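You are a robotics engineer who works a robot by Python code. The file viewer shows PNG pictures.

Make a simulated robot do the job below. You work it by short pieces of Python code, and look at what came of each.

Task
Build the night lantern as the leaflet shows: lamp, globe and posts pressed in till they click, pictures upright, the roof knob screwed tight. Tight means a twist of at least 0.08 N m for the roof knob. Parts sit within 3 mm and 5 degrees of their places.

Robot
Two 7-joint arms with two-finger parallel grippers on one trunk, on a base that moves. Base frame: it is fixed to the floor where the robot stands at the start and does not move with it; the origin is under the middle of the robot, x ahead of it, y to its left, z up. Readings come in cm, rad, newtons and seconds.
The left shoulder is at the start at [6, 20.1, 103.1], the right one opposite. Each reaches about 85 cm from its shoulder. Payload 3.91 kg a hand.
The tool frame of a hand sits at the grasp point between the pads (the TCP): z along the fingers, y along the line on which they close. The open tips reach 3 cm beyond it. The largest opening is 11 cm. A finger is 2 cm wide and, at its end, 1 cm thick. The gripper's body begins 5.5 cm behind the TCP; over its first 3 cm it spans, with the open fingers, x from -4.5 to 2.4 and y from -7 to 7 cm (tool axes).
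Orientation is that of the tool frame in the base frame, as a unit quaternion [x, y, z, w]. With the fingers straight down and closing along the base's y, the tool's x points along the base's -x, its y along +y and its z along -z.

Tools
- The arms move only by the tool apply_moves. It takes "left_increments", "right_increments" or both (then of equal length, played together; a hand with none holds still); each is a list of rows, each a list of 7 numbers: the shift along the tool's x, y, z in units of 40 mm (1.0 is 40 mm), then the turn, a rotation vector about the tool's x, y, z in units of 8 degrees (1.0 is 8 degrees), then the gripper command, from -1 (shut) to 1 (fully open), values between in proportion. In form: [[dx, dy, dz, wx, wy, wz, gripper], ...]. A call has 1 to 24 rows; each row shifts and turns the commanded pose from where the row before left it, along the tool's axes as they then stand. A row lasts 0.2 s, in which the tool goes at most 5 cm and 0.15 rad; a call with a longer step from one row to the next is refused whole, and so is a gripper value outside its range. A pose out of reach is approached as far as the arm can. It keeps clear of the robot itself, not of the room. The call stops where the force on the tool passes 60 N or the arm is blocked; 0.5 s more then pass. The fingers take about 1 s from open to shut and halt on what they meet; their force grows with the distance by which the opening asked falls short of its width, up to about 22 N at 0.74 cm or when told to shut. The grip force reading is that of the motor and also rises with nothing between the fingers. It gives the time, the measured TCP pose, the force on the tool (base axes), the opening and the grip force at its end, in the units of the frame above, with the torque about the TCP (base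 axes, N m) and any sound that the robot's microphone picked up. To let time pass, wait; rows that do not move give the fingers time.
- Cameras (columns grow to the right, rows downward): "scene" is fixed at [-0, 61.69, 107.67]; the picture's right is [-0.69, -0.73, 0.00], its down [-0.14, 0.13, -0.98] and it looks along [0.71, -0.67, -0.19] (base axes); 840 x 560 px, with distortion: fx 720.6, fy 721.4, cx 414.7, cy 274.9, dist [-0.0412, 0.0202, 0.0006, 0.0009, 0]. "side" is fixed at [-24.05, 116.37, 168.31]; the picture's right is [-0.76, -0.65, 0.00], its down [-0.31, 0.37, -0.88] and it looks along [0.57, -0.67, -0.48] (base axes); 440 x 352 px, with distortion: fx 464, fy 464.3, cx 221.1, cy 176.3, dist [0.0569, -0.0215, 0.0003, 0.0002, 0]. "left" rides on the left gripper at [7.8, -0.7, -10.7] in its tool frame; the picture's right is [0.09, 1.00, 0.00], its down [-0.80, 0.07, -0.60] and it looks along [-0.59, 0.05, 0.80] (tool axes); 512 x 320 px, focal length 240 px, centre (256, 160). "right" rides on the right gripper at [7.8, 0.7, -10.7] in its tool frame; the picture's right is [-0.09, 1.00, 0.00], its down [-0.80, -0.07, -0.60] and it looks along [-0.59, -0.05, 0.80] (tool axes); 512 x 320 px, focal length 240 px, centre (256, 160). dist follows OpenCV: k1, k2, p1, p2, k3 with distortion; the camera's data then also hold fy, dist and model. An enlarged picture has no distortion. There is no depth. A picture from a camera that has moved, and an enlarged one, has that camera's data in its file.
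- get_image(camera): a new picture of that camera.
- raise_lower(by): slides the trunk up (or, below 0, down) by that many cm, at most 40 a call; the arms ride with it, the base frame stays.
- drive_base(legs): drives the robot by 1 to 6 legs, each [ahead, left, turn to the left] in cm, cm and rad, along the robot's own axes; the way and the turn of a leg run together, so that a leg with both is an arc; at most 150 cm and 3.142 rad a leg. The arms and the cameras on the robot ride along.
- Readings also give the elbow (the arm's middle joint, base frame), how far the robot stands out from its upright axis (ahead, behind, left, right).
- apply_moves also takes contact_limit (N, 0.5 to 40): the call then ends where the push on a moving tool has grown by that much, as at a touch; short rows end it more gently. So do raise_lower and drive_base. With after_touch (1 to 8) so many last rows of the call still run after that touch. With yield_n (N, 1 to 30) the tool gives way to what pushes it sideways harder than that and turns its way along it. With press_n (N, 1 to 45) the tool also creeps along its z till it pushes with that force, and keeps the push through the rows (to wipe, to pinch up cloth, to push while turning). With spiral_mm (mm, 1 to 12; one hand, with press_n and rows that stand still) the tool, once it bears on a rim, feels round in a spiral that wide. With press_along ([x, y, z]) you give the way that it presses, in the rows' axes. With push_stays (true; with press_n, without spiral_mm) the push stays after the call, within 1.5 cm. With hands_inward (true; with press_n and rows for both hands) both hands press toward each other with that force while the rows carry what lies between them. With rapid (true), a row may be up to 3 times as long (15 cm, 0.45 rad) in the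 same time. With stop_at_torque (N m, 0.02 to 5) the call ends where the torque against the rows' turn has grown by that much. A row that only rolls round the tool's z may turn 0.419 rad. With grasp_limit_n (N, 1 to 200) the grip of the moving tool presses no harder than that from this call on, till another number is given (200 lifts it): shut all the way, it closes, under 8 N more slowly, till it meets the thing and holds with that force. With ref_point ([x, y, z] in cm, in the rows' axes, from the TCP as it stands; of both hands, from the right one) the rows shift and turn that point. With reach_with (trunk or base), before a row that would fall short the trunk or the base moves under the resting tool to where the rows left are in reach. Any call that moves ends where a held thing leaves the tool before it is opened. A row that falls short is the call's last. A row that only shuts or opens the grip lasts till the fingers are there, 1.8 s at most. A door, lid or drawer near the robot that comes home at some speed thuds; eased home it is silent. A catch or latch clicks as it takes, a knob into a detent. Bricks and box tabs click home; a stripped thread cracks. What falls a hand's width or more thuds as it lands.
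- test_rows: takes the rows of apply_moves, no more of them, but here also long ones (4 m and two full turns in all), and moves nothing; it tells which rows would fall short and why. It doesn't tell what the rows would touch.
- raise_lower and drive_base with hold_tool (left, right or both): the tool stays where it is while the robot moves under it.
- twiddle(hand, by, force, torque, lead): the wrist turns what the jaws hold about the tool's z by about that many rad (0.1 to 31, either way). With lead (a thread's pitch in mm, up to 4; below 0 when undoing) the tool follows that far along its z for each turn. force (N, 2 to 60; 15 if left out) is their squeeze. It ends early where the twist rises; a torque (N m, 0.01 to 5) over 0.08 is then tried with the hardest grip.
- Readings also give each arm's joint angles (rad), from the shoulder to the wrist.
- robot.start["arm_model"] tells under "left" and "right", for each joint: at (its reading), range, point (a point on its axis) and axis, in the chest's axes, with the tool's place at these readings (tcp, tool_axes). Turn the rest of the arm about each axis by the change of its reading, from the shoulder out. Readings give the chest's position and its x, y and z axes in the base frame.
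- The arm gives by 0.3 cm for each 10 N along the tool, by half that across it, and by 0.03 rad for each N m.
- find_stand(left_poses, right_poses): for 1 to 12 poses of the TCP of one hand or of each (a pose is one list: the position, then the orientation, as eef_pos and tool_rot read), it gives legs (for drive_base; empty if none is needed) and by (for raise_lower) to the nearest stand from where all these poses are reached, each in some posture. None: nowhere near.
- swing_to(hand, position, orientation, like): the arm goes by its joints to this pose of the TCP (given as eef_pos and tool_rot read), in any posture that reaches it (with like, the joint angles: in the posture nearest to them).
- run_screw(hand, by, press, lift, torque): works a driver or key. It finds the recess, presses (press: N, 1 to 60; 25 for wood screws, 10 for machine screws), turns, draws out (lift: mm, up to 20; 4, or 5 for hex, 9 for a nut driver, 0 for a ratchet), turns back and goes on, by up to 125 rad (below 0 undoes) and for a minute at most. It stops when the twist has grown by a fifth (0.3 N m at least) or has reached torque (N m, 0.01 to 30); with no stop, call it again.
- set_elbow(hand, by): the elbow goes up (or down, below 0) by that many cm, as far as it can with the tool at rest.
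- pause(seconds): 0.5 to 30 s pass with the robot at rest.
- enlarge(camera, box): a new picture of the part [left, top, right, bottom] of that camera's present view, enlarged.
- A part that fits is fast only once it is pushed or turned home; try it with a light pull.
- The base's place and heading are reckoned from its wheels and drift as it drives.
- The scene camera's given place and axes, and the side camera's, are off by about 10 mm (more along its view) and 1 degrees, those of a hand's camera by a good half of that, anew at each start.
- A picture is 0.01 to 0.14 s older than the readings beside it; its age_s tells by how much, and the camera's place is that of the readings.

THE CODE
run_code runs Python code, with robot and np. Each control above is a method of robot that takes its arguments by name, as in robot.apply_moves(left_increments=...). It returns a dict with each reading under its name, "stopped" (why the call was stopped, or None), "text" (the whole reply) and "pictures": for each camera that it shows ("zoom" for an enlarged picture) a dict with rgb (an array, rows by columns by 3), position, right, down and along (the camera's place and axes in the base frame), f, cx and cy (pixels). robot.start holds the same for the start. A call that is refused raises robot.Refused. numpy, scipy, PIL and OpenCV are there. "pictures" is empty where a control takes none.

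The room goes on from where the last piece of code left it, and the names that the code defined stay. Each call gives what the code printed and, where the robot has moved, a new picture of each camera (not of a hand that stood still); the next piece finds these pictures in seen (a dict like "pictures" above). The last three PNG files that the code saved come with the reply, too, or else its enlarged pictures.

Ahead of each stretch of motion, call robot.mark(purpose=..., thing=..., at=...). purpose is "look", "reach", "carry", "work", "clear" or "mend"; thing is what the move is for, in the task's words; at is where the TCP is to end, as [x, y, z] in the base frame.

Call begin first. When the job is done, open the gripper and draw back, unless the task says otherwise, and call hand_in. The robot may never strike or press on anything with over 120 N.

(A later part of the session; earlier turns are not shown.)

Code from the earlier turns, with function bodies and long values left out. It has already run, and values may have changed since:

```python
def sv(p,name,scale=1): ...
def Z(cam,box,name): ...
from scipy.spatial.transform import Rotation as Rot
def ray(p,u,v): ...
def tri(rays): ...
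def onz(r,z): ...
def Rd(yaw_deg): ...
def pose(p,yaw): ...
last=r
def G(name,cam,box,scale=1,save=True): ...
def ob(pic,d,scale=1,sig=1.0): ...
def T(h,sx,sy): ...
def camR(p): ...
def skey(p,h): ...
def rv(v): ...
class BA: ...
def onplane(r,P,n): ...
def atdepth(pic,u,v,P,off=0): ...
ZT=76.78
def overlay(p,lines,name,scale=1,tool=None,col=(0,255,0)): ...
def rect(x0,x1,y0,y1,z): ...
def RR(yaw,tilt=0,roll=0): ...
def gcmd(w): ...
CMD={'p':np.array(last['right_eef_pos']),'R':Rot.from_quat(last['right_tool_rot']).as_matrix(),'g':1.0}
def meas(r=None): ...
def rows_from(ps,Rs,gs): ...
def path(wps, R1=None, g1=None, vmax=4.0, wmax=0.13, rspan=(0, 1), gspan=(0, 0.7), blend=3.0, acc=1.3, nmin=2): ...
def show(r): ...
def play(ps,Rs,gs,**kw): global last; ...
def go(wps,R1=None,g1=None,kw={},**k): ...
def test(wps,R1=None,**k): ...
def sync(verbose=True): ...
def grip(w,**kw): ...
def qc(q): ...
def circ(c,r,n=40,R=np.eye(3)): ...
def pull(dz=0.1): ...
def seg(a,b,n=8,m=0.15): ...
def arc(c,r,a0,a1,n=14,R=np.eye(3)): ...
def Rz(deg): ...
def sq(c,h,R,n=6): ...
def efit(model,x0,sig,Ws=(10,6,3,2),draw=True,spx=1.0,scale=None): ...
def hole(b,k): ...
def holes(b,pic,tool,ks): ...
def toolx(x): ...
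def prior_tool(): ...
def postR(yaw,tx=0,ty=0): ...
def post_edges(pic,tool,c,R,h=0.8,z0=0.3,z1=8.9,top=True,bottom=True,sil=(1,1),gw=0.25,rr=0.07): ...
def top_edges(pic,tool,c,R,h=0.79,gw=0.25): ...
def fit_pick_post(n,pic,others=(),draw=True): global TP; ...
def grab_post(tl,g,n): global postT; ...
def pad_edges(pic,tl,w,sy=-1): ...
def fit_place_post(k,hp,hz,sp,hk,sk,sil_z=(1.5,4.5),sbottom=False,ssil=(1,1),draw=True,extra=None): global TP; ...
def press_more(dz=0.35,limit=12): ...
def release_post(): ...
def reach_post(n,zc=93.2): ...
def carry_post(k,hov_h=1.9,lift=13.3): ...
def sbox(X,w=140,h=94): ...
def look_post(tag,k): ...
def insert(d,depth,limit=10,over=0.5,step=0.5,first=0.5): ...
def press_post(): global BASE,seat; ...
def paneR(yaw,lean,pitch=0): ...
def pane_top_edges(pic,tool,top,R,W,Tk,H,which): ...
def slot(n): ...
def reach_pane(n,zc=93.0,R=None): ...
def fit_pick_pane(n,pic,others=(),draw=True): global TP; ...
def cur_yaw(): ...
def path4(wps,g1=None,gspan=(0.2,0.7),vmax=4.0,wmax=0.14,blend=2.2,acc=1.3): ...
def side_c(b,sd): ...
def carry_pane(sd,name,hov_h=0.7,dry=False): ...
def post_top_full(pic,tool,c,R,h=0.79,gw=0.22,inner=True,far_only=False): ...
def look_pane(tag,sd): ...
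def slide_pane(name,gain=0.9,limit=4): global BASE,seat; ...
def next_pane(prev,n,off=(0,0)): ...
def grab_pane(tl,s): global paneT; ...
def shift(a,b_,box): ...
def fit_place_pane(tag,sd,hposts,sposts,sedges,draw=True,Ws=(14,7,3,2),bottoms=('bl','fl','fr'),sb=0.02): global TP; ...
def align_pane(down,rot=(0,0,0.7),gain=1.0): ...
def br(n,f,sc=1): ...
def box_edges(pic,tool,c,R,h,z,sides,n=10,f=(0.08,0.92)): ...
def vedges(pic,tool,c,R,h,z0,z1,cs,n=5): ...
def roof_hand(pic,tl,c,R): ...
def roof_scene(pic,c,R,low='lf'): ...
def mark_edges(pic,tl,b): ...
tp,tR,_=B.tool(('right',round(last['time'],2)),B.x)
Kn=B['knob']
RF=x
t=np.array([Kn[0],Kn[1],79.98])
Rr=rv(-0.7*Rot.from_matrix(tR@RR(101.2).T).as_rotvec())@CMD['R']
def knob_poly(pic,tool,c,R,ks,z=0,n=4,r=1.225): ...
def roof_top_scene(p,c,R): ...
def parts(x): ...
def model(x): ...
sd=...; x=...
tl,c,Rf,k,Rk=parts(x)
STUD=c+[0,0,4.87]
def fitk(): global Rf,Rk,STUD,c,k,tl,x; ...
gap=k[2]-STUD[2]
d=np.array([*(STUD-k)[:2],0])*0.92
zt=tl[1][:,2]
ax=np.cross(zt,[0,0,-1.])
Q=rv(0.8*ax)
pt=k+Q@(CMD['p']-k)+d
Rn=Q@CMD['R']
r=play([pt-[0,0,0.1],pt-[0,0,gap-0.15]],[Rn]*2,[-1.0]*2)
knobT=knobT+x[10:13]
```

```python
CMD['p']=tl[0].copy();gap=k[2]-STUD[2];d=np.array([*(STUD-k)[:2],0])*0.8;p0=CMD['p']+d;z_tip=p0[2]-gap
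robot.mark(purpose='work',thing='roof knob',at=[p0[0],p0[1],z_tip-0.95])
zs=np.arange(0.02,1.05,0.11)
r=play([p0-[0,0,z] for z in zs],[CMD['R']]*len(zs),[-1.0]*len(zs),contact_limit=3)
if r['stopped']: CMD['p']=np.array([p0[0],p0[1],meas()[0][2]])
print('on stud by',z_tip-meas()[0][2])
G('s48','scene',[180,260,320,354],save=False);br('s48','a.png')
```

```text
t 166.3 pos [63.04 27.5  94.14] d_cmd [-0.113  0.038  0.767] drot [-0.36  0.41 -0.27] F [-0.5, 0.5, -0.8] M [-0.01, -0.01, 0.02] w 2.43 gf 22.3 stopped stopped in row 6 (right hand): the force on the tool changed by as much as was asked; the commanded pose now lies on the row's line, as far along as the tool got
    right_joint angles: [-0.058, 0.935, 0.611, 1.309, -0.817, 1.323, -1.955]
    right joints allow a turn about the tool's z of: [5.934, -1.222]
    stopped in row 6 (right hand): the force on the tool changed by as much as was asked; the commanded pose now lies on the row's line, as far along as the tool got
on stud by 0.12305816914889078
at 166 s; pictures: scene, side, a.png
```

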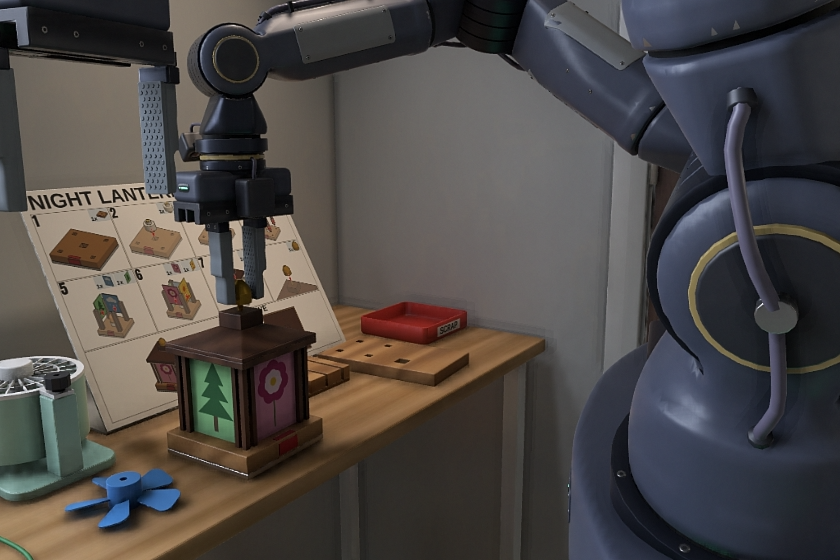

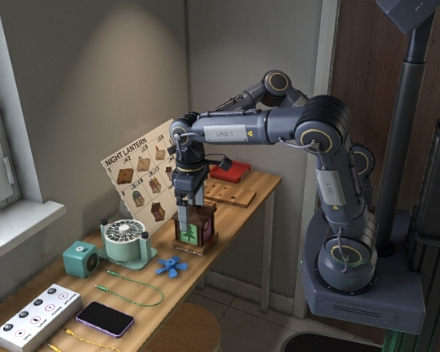

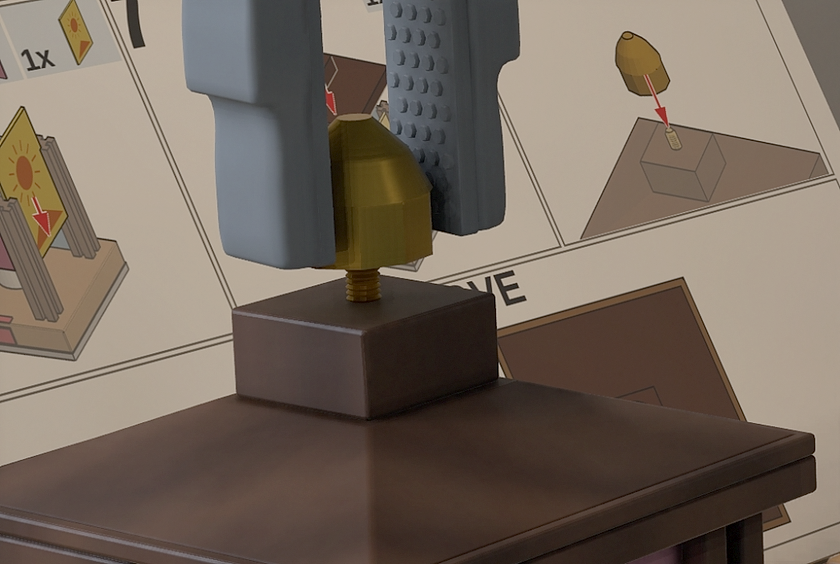

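```python
def turn(total,n,ref=None,**kw):
    global last
    w=np.ones(n);w[0]=0.55;w[-1]=0.55;w=w/w.sum()*total
    rows=[[0,0,0,0,0,float(a/np.radians(8)),-1.0] for a in w]
    if ref is not None: kw['ref_point']=ref
    r=robot.apply_moves(right_increments=rows,**kw);last=r
    p,R=meas();CMD.update(p=p,R=R,g=-1.0);show(r);return r
rows=[[0,0,0,0,0,0.25/np.radians(8),-1.0]]*19
try: print(robot.test_rows(right_increments=rows,ref_point=[0.145,0.01,0])['text'])
except Exception as e: print('E',e)
z0=meas()[0][2];y0=cur_yaw()
try: r=turn(4.75,20,ref=[0.145,0.01,0],press_n=4,stop_at_torque=0.1)
except robot.Refused as e: print('refused',e)
print('sank',z0-meas()[0][2],'yaw',y0,cur_yaw())
G('s49','scene',[180,260,320,354],save=False);br('s49','a.png');G('r49','right',[190,40,350,170],2)
```

```text
every row is in reach
t 170.7 pos [63.22 27.36 93.58] d_cmd [0. 0. 0.] drot [0. 0. 0.] F [1.3, -0.2, 3.5] M [0.03, -0.08, 0.04] w 2.43 gf 22.0 stopped None
    right_joint angles: [-0.646, 0.901, -0.443, 1.314, 0.019, 1.1, 2.283]
    right joints allow a turn about the tool's z of: [1.222, -5.934]
sank 0.5600000000000023 yaw -173.6553223248169 -86.11130026049534
at 171 s; pictures: scene, right, side, a.png, r49.png
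```

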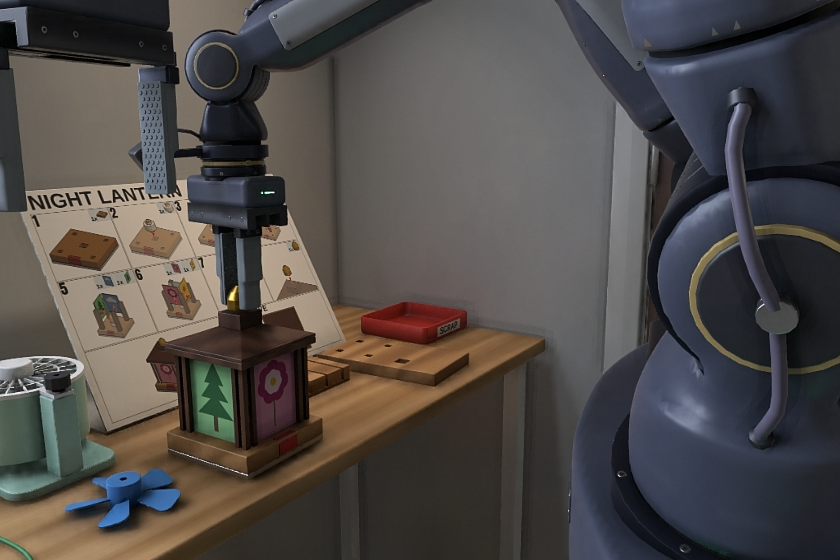

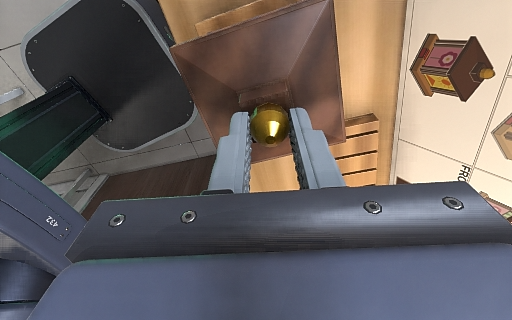

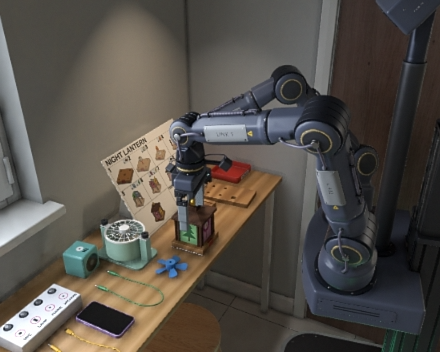

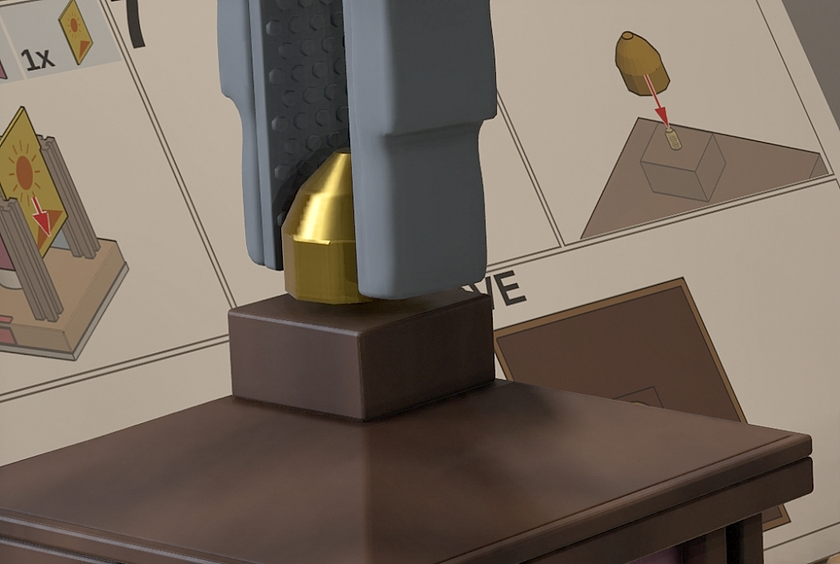

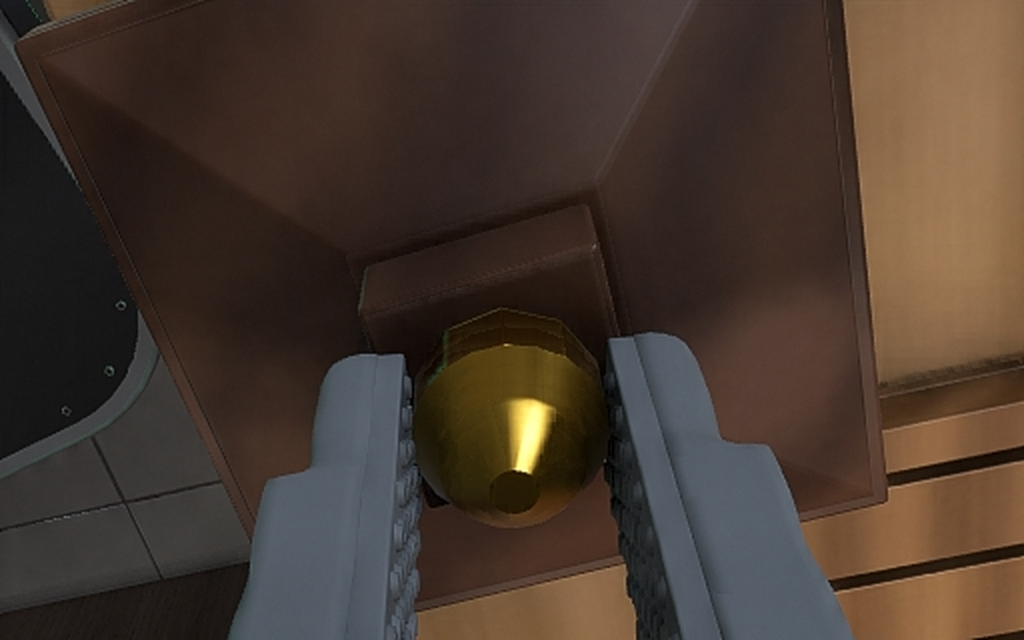

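```python
def look_knob(tag):
    G('r%sa'%tag,'right',[190,40,350,170],save=False);G('s%s'%tag,'scene',[180,260,320,354],save=False);G('r%sw'%tag,'right',[165,0,365,160],save=False)
look_knob(50)
TP=meas()
def model(x):
    tl,c,R,k,Rk=parts(x)
    m=box_edges('s50',None,c,R,1.577,3.92,'b',f=(.65,.95),n=6)+vedges('s50',None,c,R,1.557,2.42,3.92,[(-1,-1),(1,1)])+box_edges('s50',None,c,R,1.577,2.42,'fl')+box_edges('s50',None,c,R,5.42,1.02,'r',f=(0.05,0.3))+vedges('s50',None,c,R,5.40,0,1.0,[(-1,-1)])
    m+=box_edges('r50w',tl,c,R,5.42,1.02,'fb',f=(.35,.95))+box_edges('r50w',tl,c,R,5.42,1.02,'r',f=(.38,.6),n=6)+box_edges('r50w',tl,c,R,5.42,0,'l',f=(.05,.7))
    m+=knob_poly('r50a',tl,k,Rk,[3,4,5,6])+[('r50a',tl,arc(k+Rk@[0,0,2.38],0.27,0,340,12)),('s50',None,arc(k+Rk@[0,0,2.38],0.27,0,60,4))]+knob_poly('s50',None,k,Rk,[4,5,6])
    return m
x,sd=efit(model,[0]*6+list(RF[:4])+[0]*6,[.15,.15,.1]+[.003]*3+[.08,.08,.02,1.5]+[.05,.03,.05,.005,.012,.02],Ws=(12,6,3,2))
tl,c,Rf,k,Rk=parts(x);print(x,'\ntool',tl[0],'roof',c,'knob-roof',k-c-[0,0,3.92],'tool z',tl[1][:,2],'knobT',knobT+x[10:13])
```

```text
fit: n 129 med|e| 0.28 frac<1 0.95
[ 0.018  0.053 -0.025 -0.    -0.     0.    63.241 27.507 86.107 16.065 -0.022  0.003 -0.013  0.001 -0.001  0.   ] 
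tool [63.238 27.413 93.555] roof [63.241 27.507 86.107] knob-roof [-0.018  0.021  0.28 ] tool z [-0.007 -0.002 -1.   ] knobT [0.119 0.015 3.248]
at 171 s; pictures: fit_s50.png, fit_r50w.png, fit_r50a.png
```

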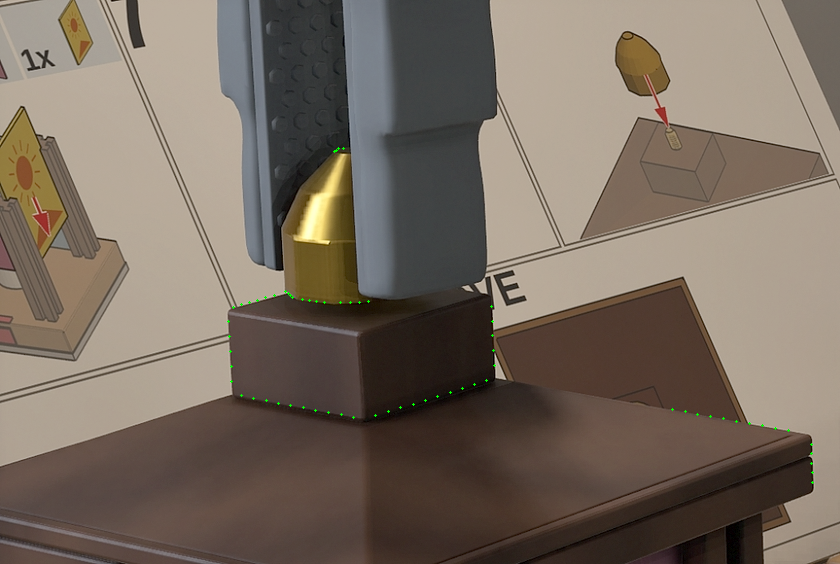

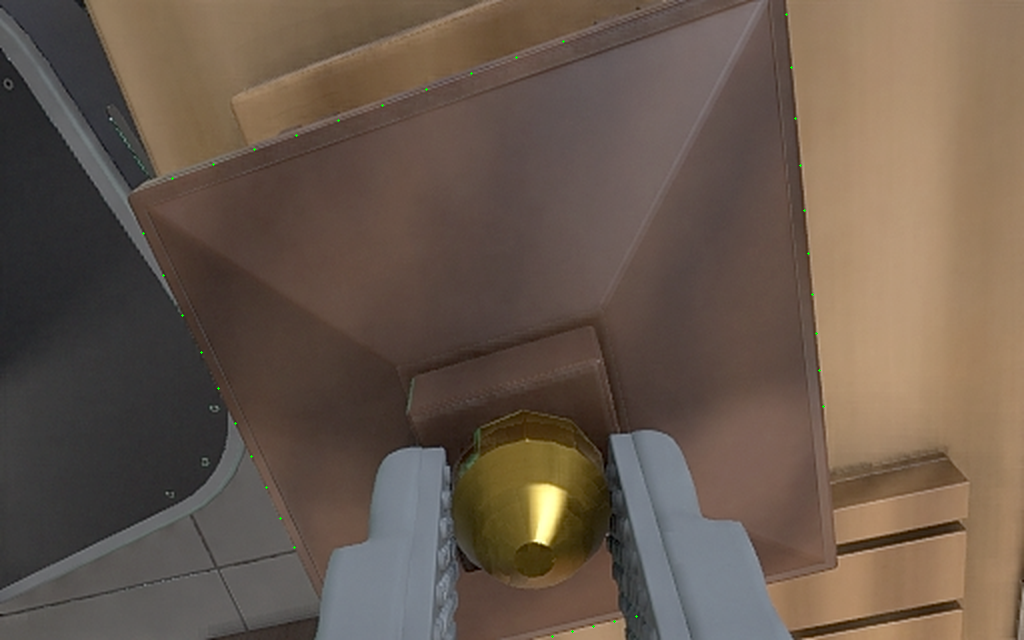

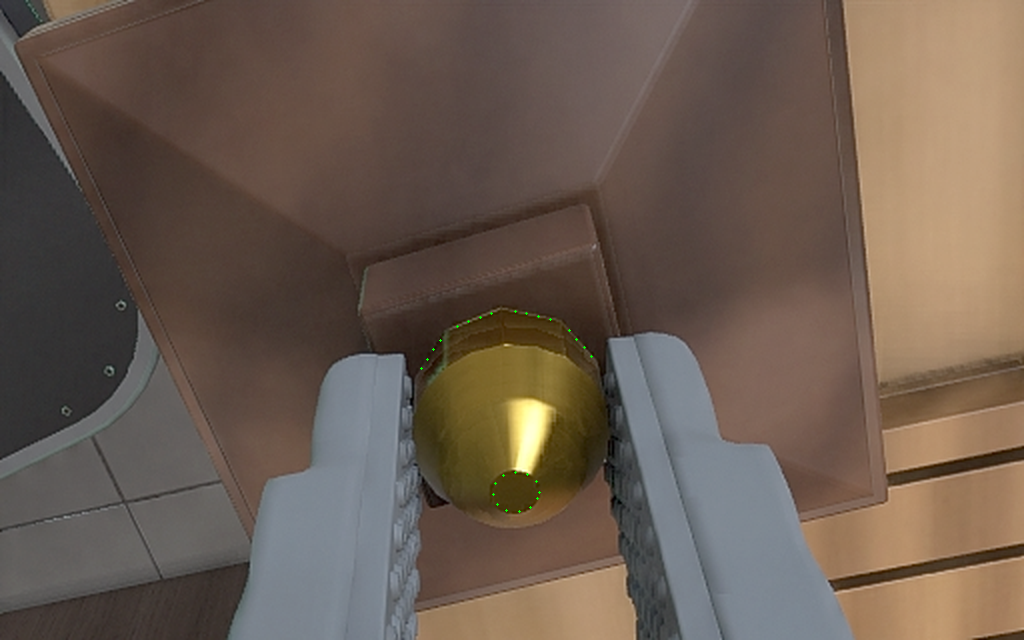

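```python
robot.mark(purpose='work',thing='roof knob',at=[63.26,27.45,93.28])
r=robot.twiddle(hand='right',by=20,force=15,torque=0.12,lead=1.25);last=r
print(r['text'])
p,R=meas();CMD.update(p=p,R=R,g=gcmd(r['right_gripper_width']))
look_knob(51);br('s51','a.png');G('s51c','scene',[165,375,325,482])
```

```text
time: 234.3
left_eef_pos: [43.81, 47.55, 106.94]
left_tool_rot: [-0.223, 0.975, -0.001, -0.001]
left_force: [0.8, -0.6, 0.4]
left_mean force: [-0.16, -0.19, 0.22]
left_moment: [0.02, 0.02, 0.02]
left_gripper_width: 11.0
left_grip_force: 0.1
left_joint angles: [-0.124, 0.267, 0.014, 1.585, -0.36, 1.353, 0.229]
left_elbow: [14.01, 40.62, 134.3]
right_eef_pos: [63.08, 27.58, 93.57]
right_tool_rot: [-0.013, 1.0, -0.007, -0.006]
right_force: [1.0, 0.4, -0.5]
right_mean force: [0.07, 0.17, -0.08]
right_moment: [-0.04, -0.01, -0.01]
right_gripper_width: 3.84
right_grip_force: 0.0
right_joint angles: [-0.52, 0.878, -0.215, 1.302, -0.178, 1.124, 0.883]
right_elbow: [46.04, 5.47, 128.03]
trunk travel left (down, up): [-47.6, 11.4]
robot x, y, heading: [13.76, 7.33, 0.453]
stands out: [59.0, 28.7, 37.1, 29.6]
chest position: [13.71, 7.23, 103.24]
chest axes: [[0.9005, 0.4348, -0.0021], [-0.4348, 0.9005, -0.0006], [0.0016, 0.0015, 1.0]]
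fingers rolled: 14.486
strokes: 7
stopped: the twist at the wrist rose to the torque asked for
at 234 s; pictures: scene, right, side, a.png, s51c.png
```

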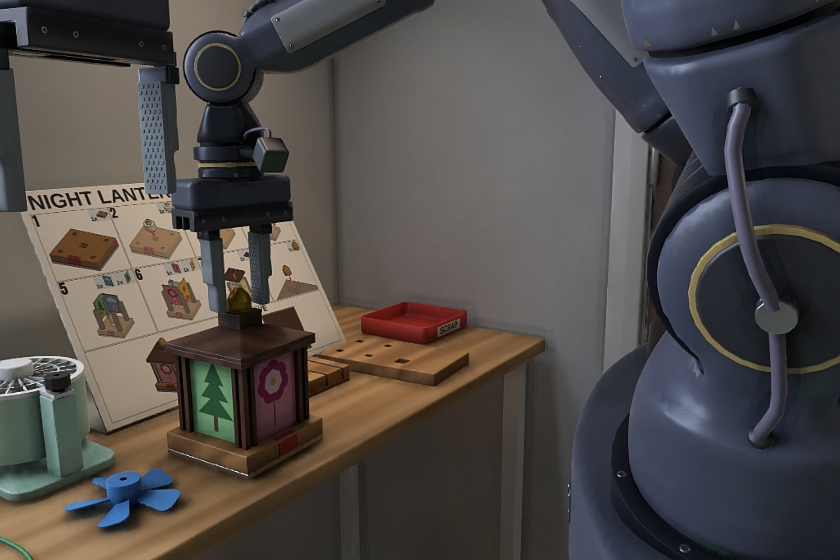

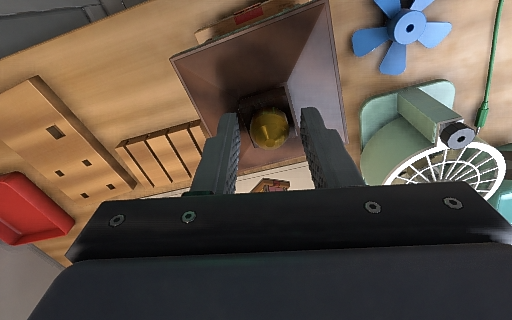

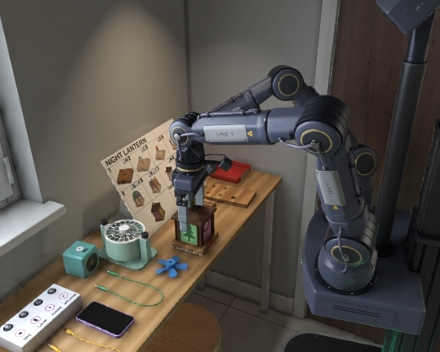

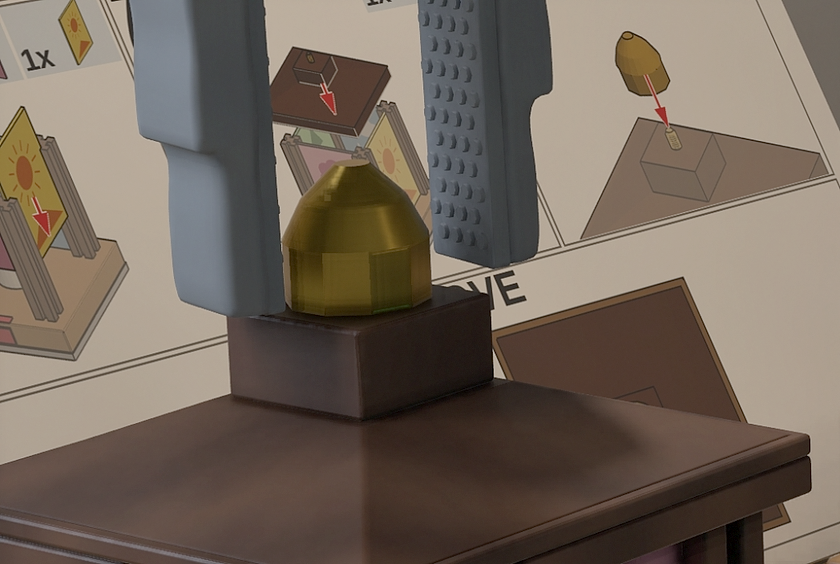

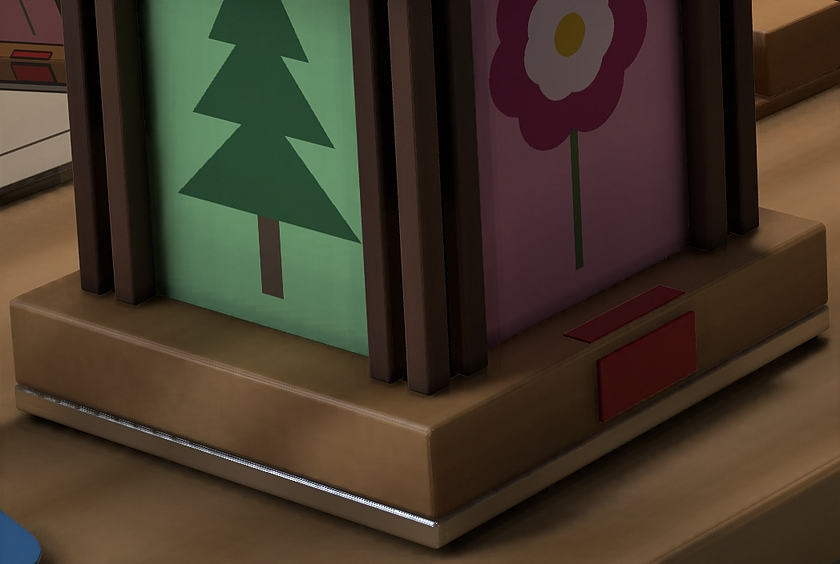

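```python
G('s51r','scene',[155,285,335,406],save=False)
def model(x):
    c=x[:3];R=rv([x[4],x[5],0])@Rz(x[3]);p='s51r'
    m=box_edges(p,None,c,R,5.42,1.02,'r',f=(0.05,0.3))+box_edges(p,None,c,R,5.42,1.02,'b',f=(0.55,0.95))+box_edges(p,None,c,R,5.42,0,'lf')+vedges(p,None,c,R,5.40,0,1.0,[(-1,-1),(1,1)])
    m+=vedges(p,None,c,R,1.557,2.42,3.62,[(-1,-1),(1,1)])
    k=c+R@[0,0,3.92+x[6]]
    return m+[('s51',None,arc(k+[0,0,2.38],0.27,-110,50,8))]+knob_poly('s51',None,k,Rz(x[7]),[3,4,5])
x,sd=efit(model,[*RF[:6],0.03,-5],[.08,.08,.1,2,.01,.01,.2,10]);print(x,sd,RF)
print([shift('s43c','s51c',bx) for bx in [(550,275,710,430),(380,400,480,545),(13,280,100,420)]])
print('roof corners',[shift('s46r','s51r',bx) for bx in [(370,335,450,385),(690,200,765,275),(40,250,110,325)]])
G('s51k','scene',[222,283,258,322],save=False);br('s51k','a.png')
```

```text
fit: n 80 med|e| 0.32 frac<1 0.95
[63.284 27.516 86.11  15.791 -0.001 -0.     0.049 -6.881] [0.057 0.032 0.019 0.403 0.002 0.002 0.011 7.325] [63.27  27.441 86.114 15.968 -0.001 -0.   ]
[(np.float64(0.3), np.float64(-0.2), 0.99), (np.float64(0.2), np.float64(0.2), 1.0), (np.float64(0.3), np.float64(0.2), 0.99)]
roof corners [(np.float64(-4.6), np.float64(1.2), 0.95), (np.float64(-2.8), np.float64(0.9), 0.96), (np.float64(-0.6), np.float64(0.8), 0.82)]
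at 234 s; pictures: fit_s51r.png, fit_s51.png, a.png
```

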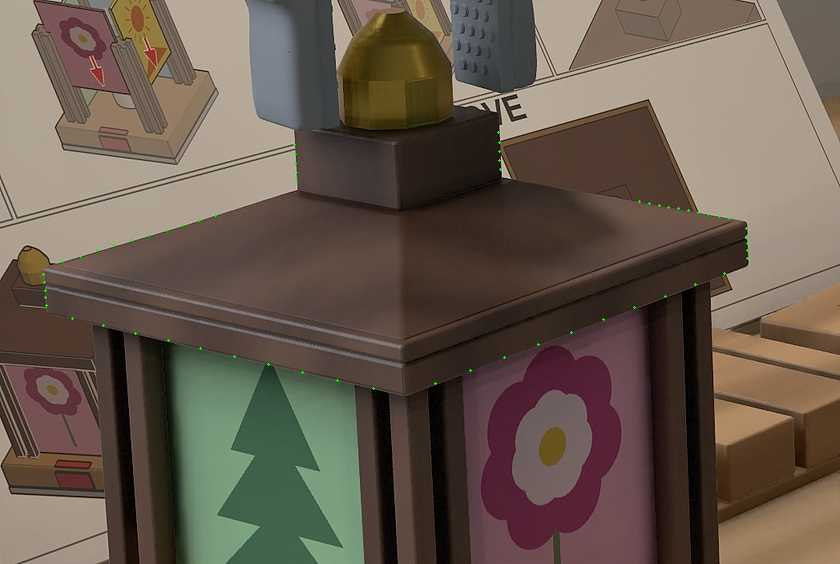

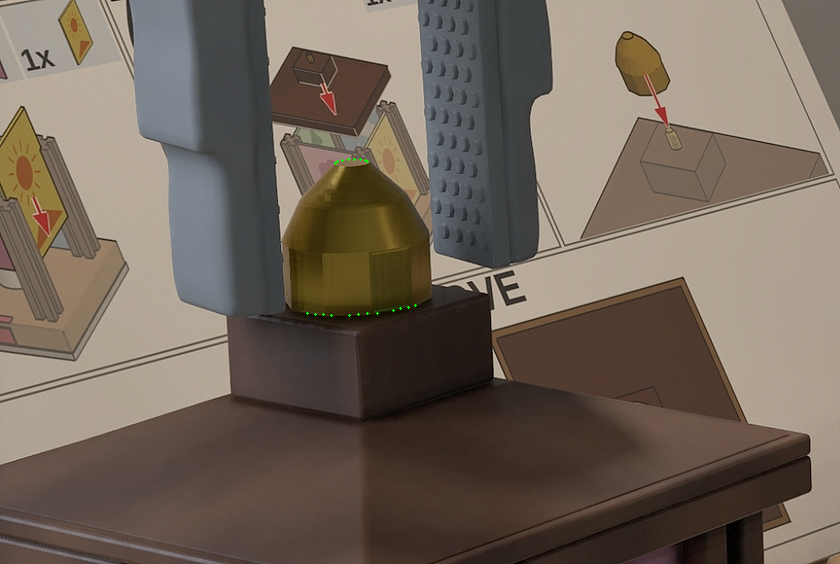

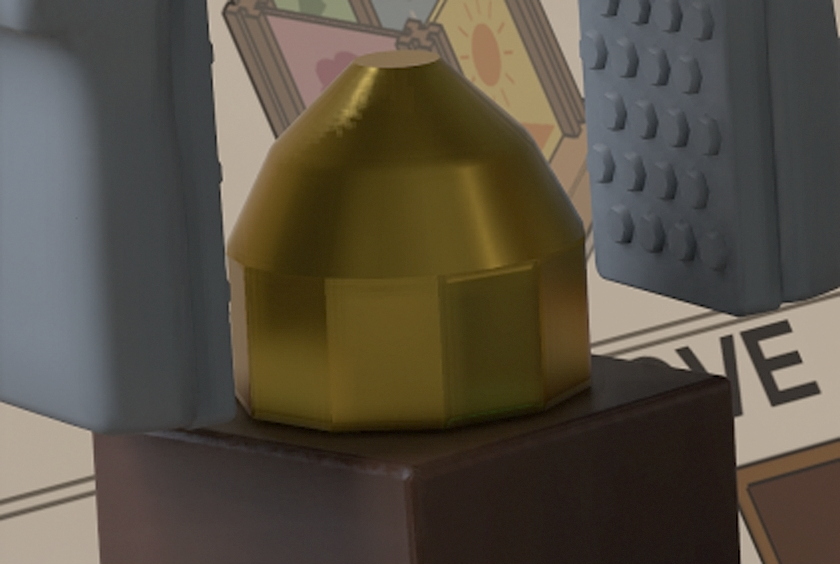

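```python
robot.mark(purpose='work',thing='roof knob',at=[63.26,27.52,93.33])
p,R=meas();CMD.update(p=p,R=R,g=gcmd(3.84))
t=np.array([63.24,27.53,93.33]);dy=-6.9-cur_yaw()
play([(p+t)/2,t,t],[Rz(dy/2)@R,Rz(dy)@R,Rz(dy)@R],[gcmd(3.6),gcmd(3.2),-1.0])
y0=np.degrees(np.arctan2(-meas()[1][1,0],-meas()[1][0,0]))
rows=[[0,0,0,0,0,0.006/np.radians(8),-1.0]]*22
r=robot.apply_moves(right_increments=rows,stop_at_torque=0.13);last=r;p,R=meas();CMD.update(p=p,R=R);show(r)
print('turned deg',y0-cur_yaw())
look_knob(52);br('s52','a.png');G('s52c','scene',[165,375,325,482],save=False);G('s52r','scene',[155,285,335,406],save=False)
print([shift('s51c','s52c',bx) for bx in [(550,275,710,430),(380,400,480,545),(13,280,100,420)]])
print('roof corners',[shift('s51r','s52r',bx) for bx in [(370,335,450,385),(690,200,765,275)]])
```

```text
t 235.6 pos [63.34 27.52 93.35] d_cmd [ 0.1  -0.01  0.02] drot [ 0.06 -0.06  0.36] F [0.1, -0.2, -1.0] M [0.06, -0.01, 0.0] w 2.36 gf 21.5 stopped None
    right_joint angles: [-0.534, 0.883, -0.248, 1.302, -0.15, 1.117, 1.004]
    right joints allow a turn about the tool's z of: [2.618, -4.538]
t 237.2 pos [63.32 27.42 93.28] d_cmd [0. 0. 0.] drot [0. 0. 0.] F [-0.6, -1.1, 0.0] M [0.0, 0.0, 0.04] w 2.36 gf 21.9 stopped stopped in row 4 (right hand): the torque grew by the amount asked; the commanded pose is now the measured one
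    right_joint angles: [-0.536, 0.885, -0.251, 1.297, -0.147, 1.119, 1.016]
    right joints allow a turn about the tool's z of: [2.618, -4.538]
    stopped in row 4 (right hand): the torque grew by the amount asked; the commanded pose is now the measured one
turned deg 0.9151338348480555
[(np.float64(0.3), np.float64(-0.2), 0.99), (np.float64(0.3), np.float64(0.2), 1.0), (np.float64(-0.2), np.float64(-0.2), 1.0)]
roof corners [(np.float64(-3.4), np.float64(0.1), 0.98), (np.float64(1.2), np.float64(0.6), 0.99)]
at 237 s; pictures: scene, right, side, a.png
```

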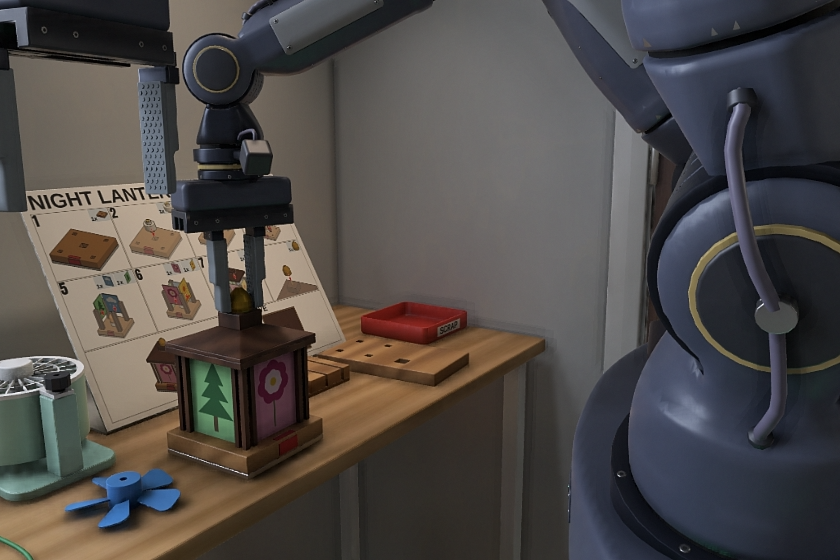

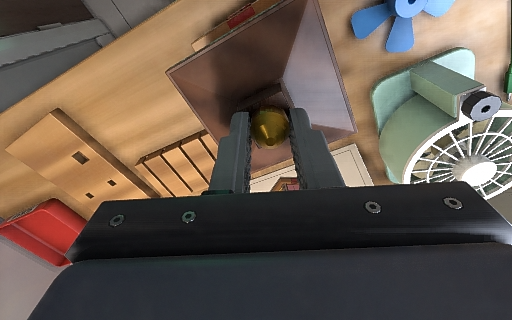

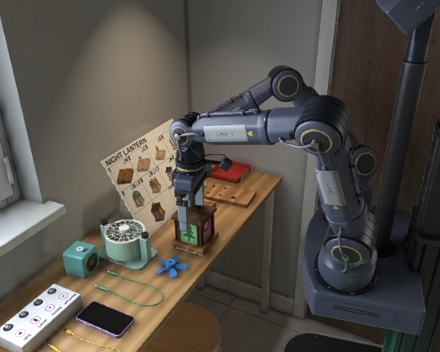

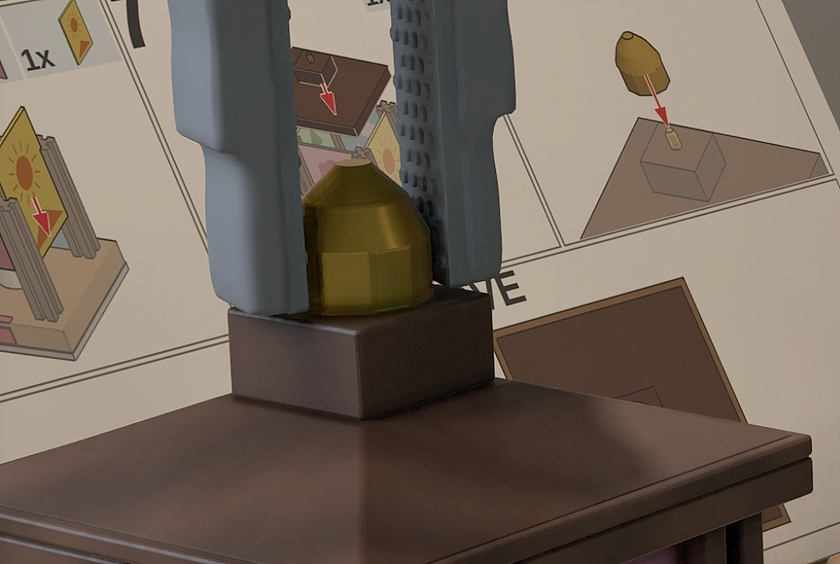

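```python
p0=CMD['p'].copy();end=np.array([56.0,14.0,103.0])
robot.mark(purpose='clear',thing='roof knob',at=end.tolist())
grip(4.2)
play(*path4([[p0[0],p0[1],101.0,cur_yaw()],[*end,15]],g1=1.0,gspan=(0.2,0.7),blend=3.0))
G('sF','scene',[150,275,345,490]);G('rF','right',[255,20,415,150],2);G('lF','left',[0,20,170,190],2)
```

```text
t 238.0 pos [63.31 27.46 93.31] d_cmd [-0.01  0.04  0.03] drot [0. 0. 0.] F [-0.3, 0.4, 0.0] M [0.0, 0.02, 0.02] w 4.18 gf 0.1 stopped None
    right_mean force: [-0.24, -0.05, -0.16]
    right_joint angles: [-0.536, 0.887, -0.251, 1.295, -0.147, 1.121, 1.016]
    right joints allow a turn about the tool's z of: [2.618, -4.538]
t 240.4 pos [ 56.08  13.98 102.98] d_cmd [ 0.08 -0.02 -0.02] drot [ 0.5  -0.25 -0.06] F [0.8, -0.6, -0.4] M [0.04, -0.01, 0.02] w 10.97 gf 0.1 stopped None
    right_joint angles: [-0.564, 0.342, -0.216, 1.761, -0.279, 1.194, 0.668]
    right joints allow a turn about the tool's z of: [3.491, -3.84]
at 240 s; pictures: scene, right, side, sF.png, rF.png, lF.png
```

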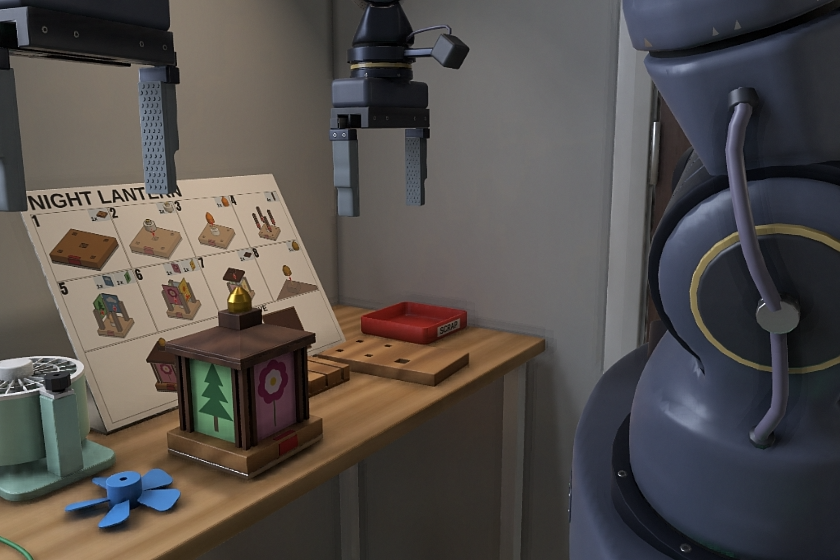

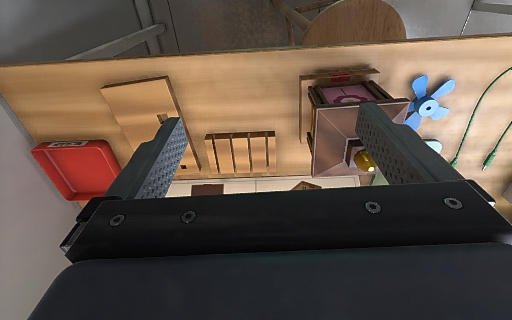

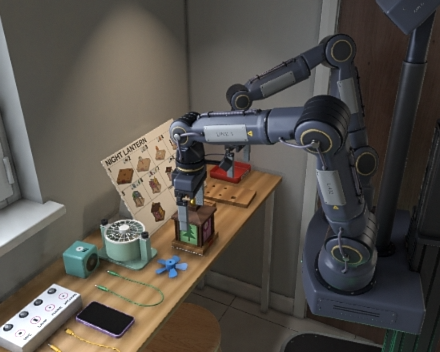

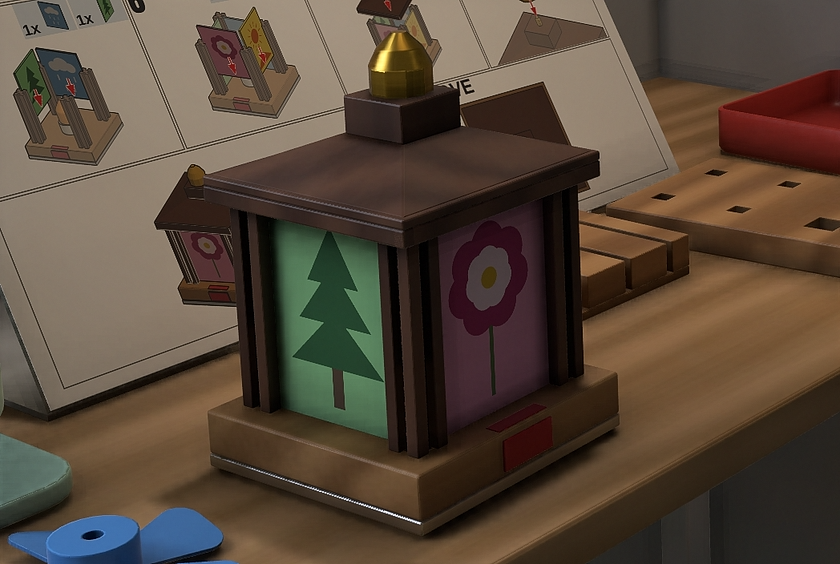

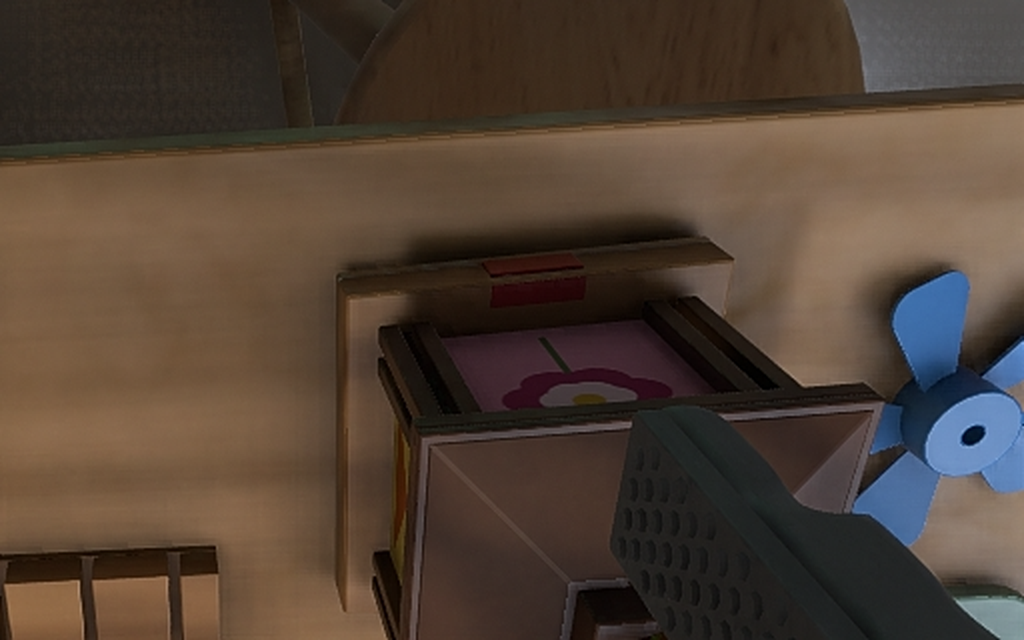

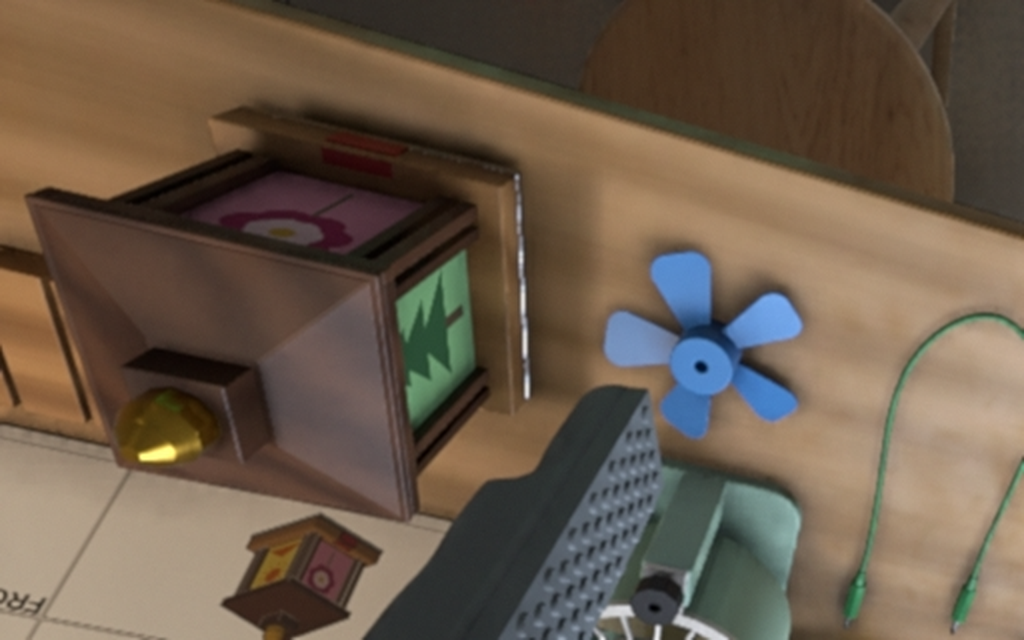

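Request:
hand_in()

```text
Handed in.
```

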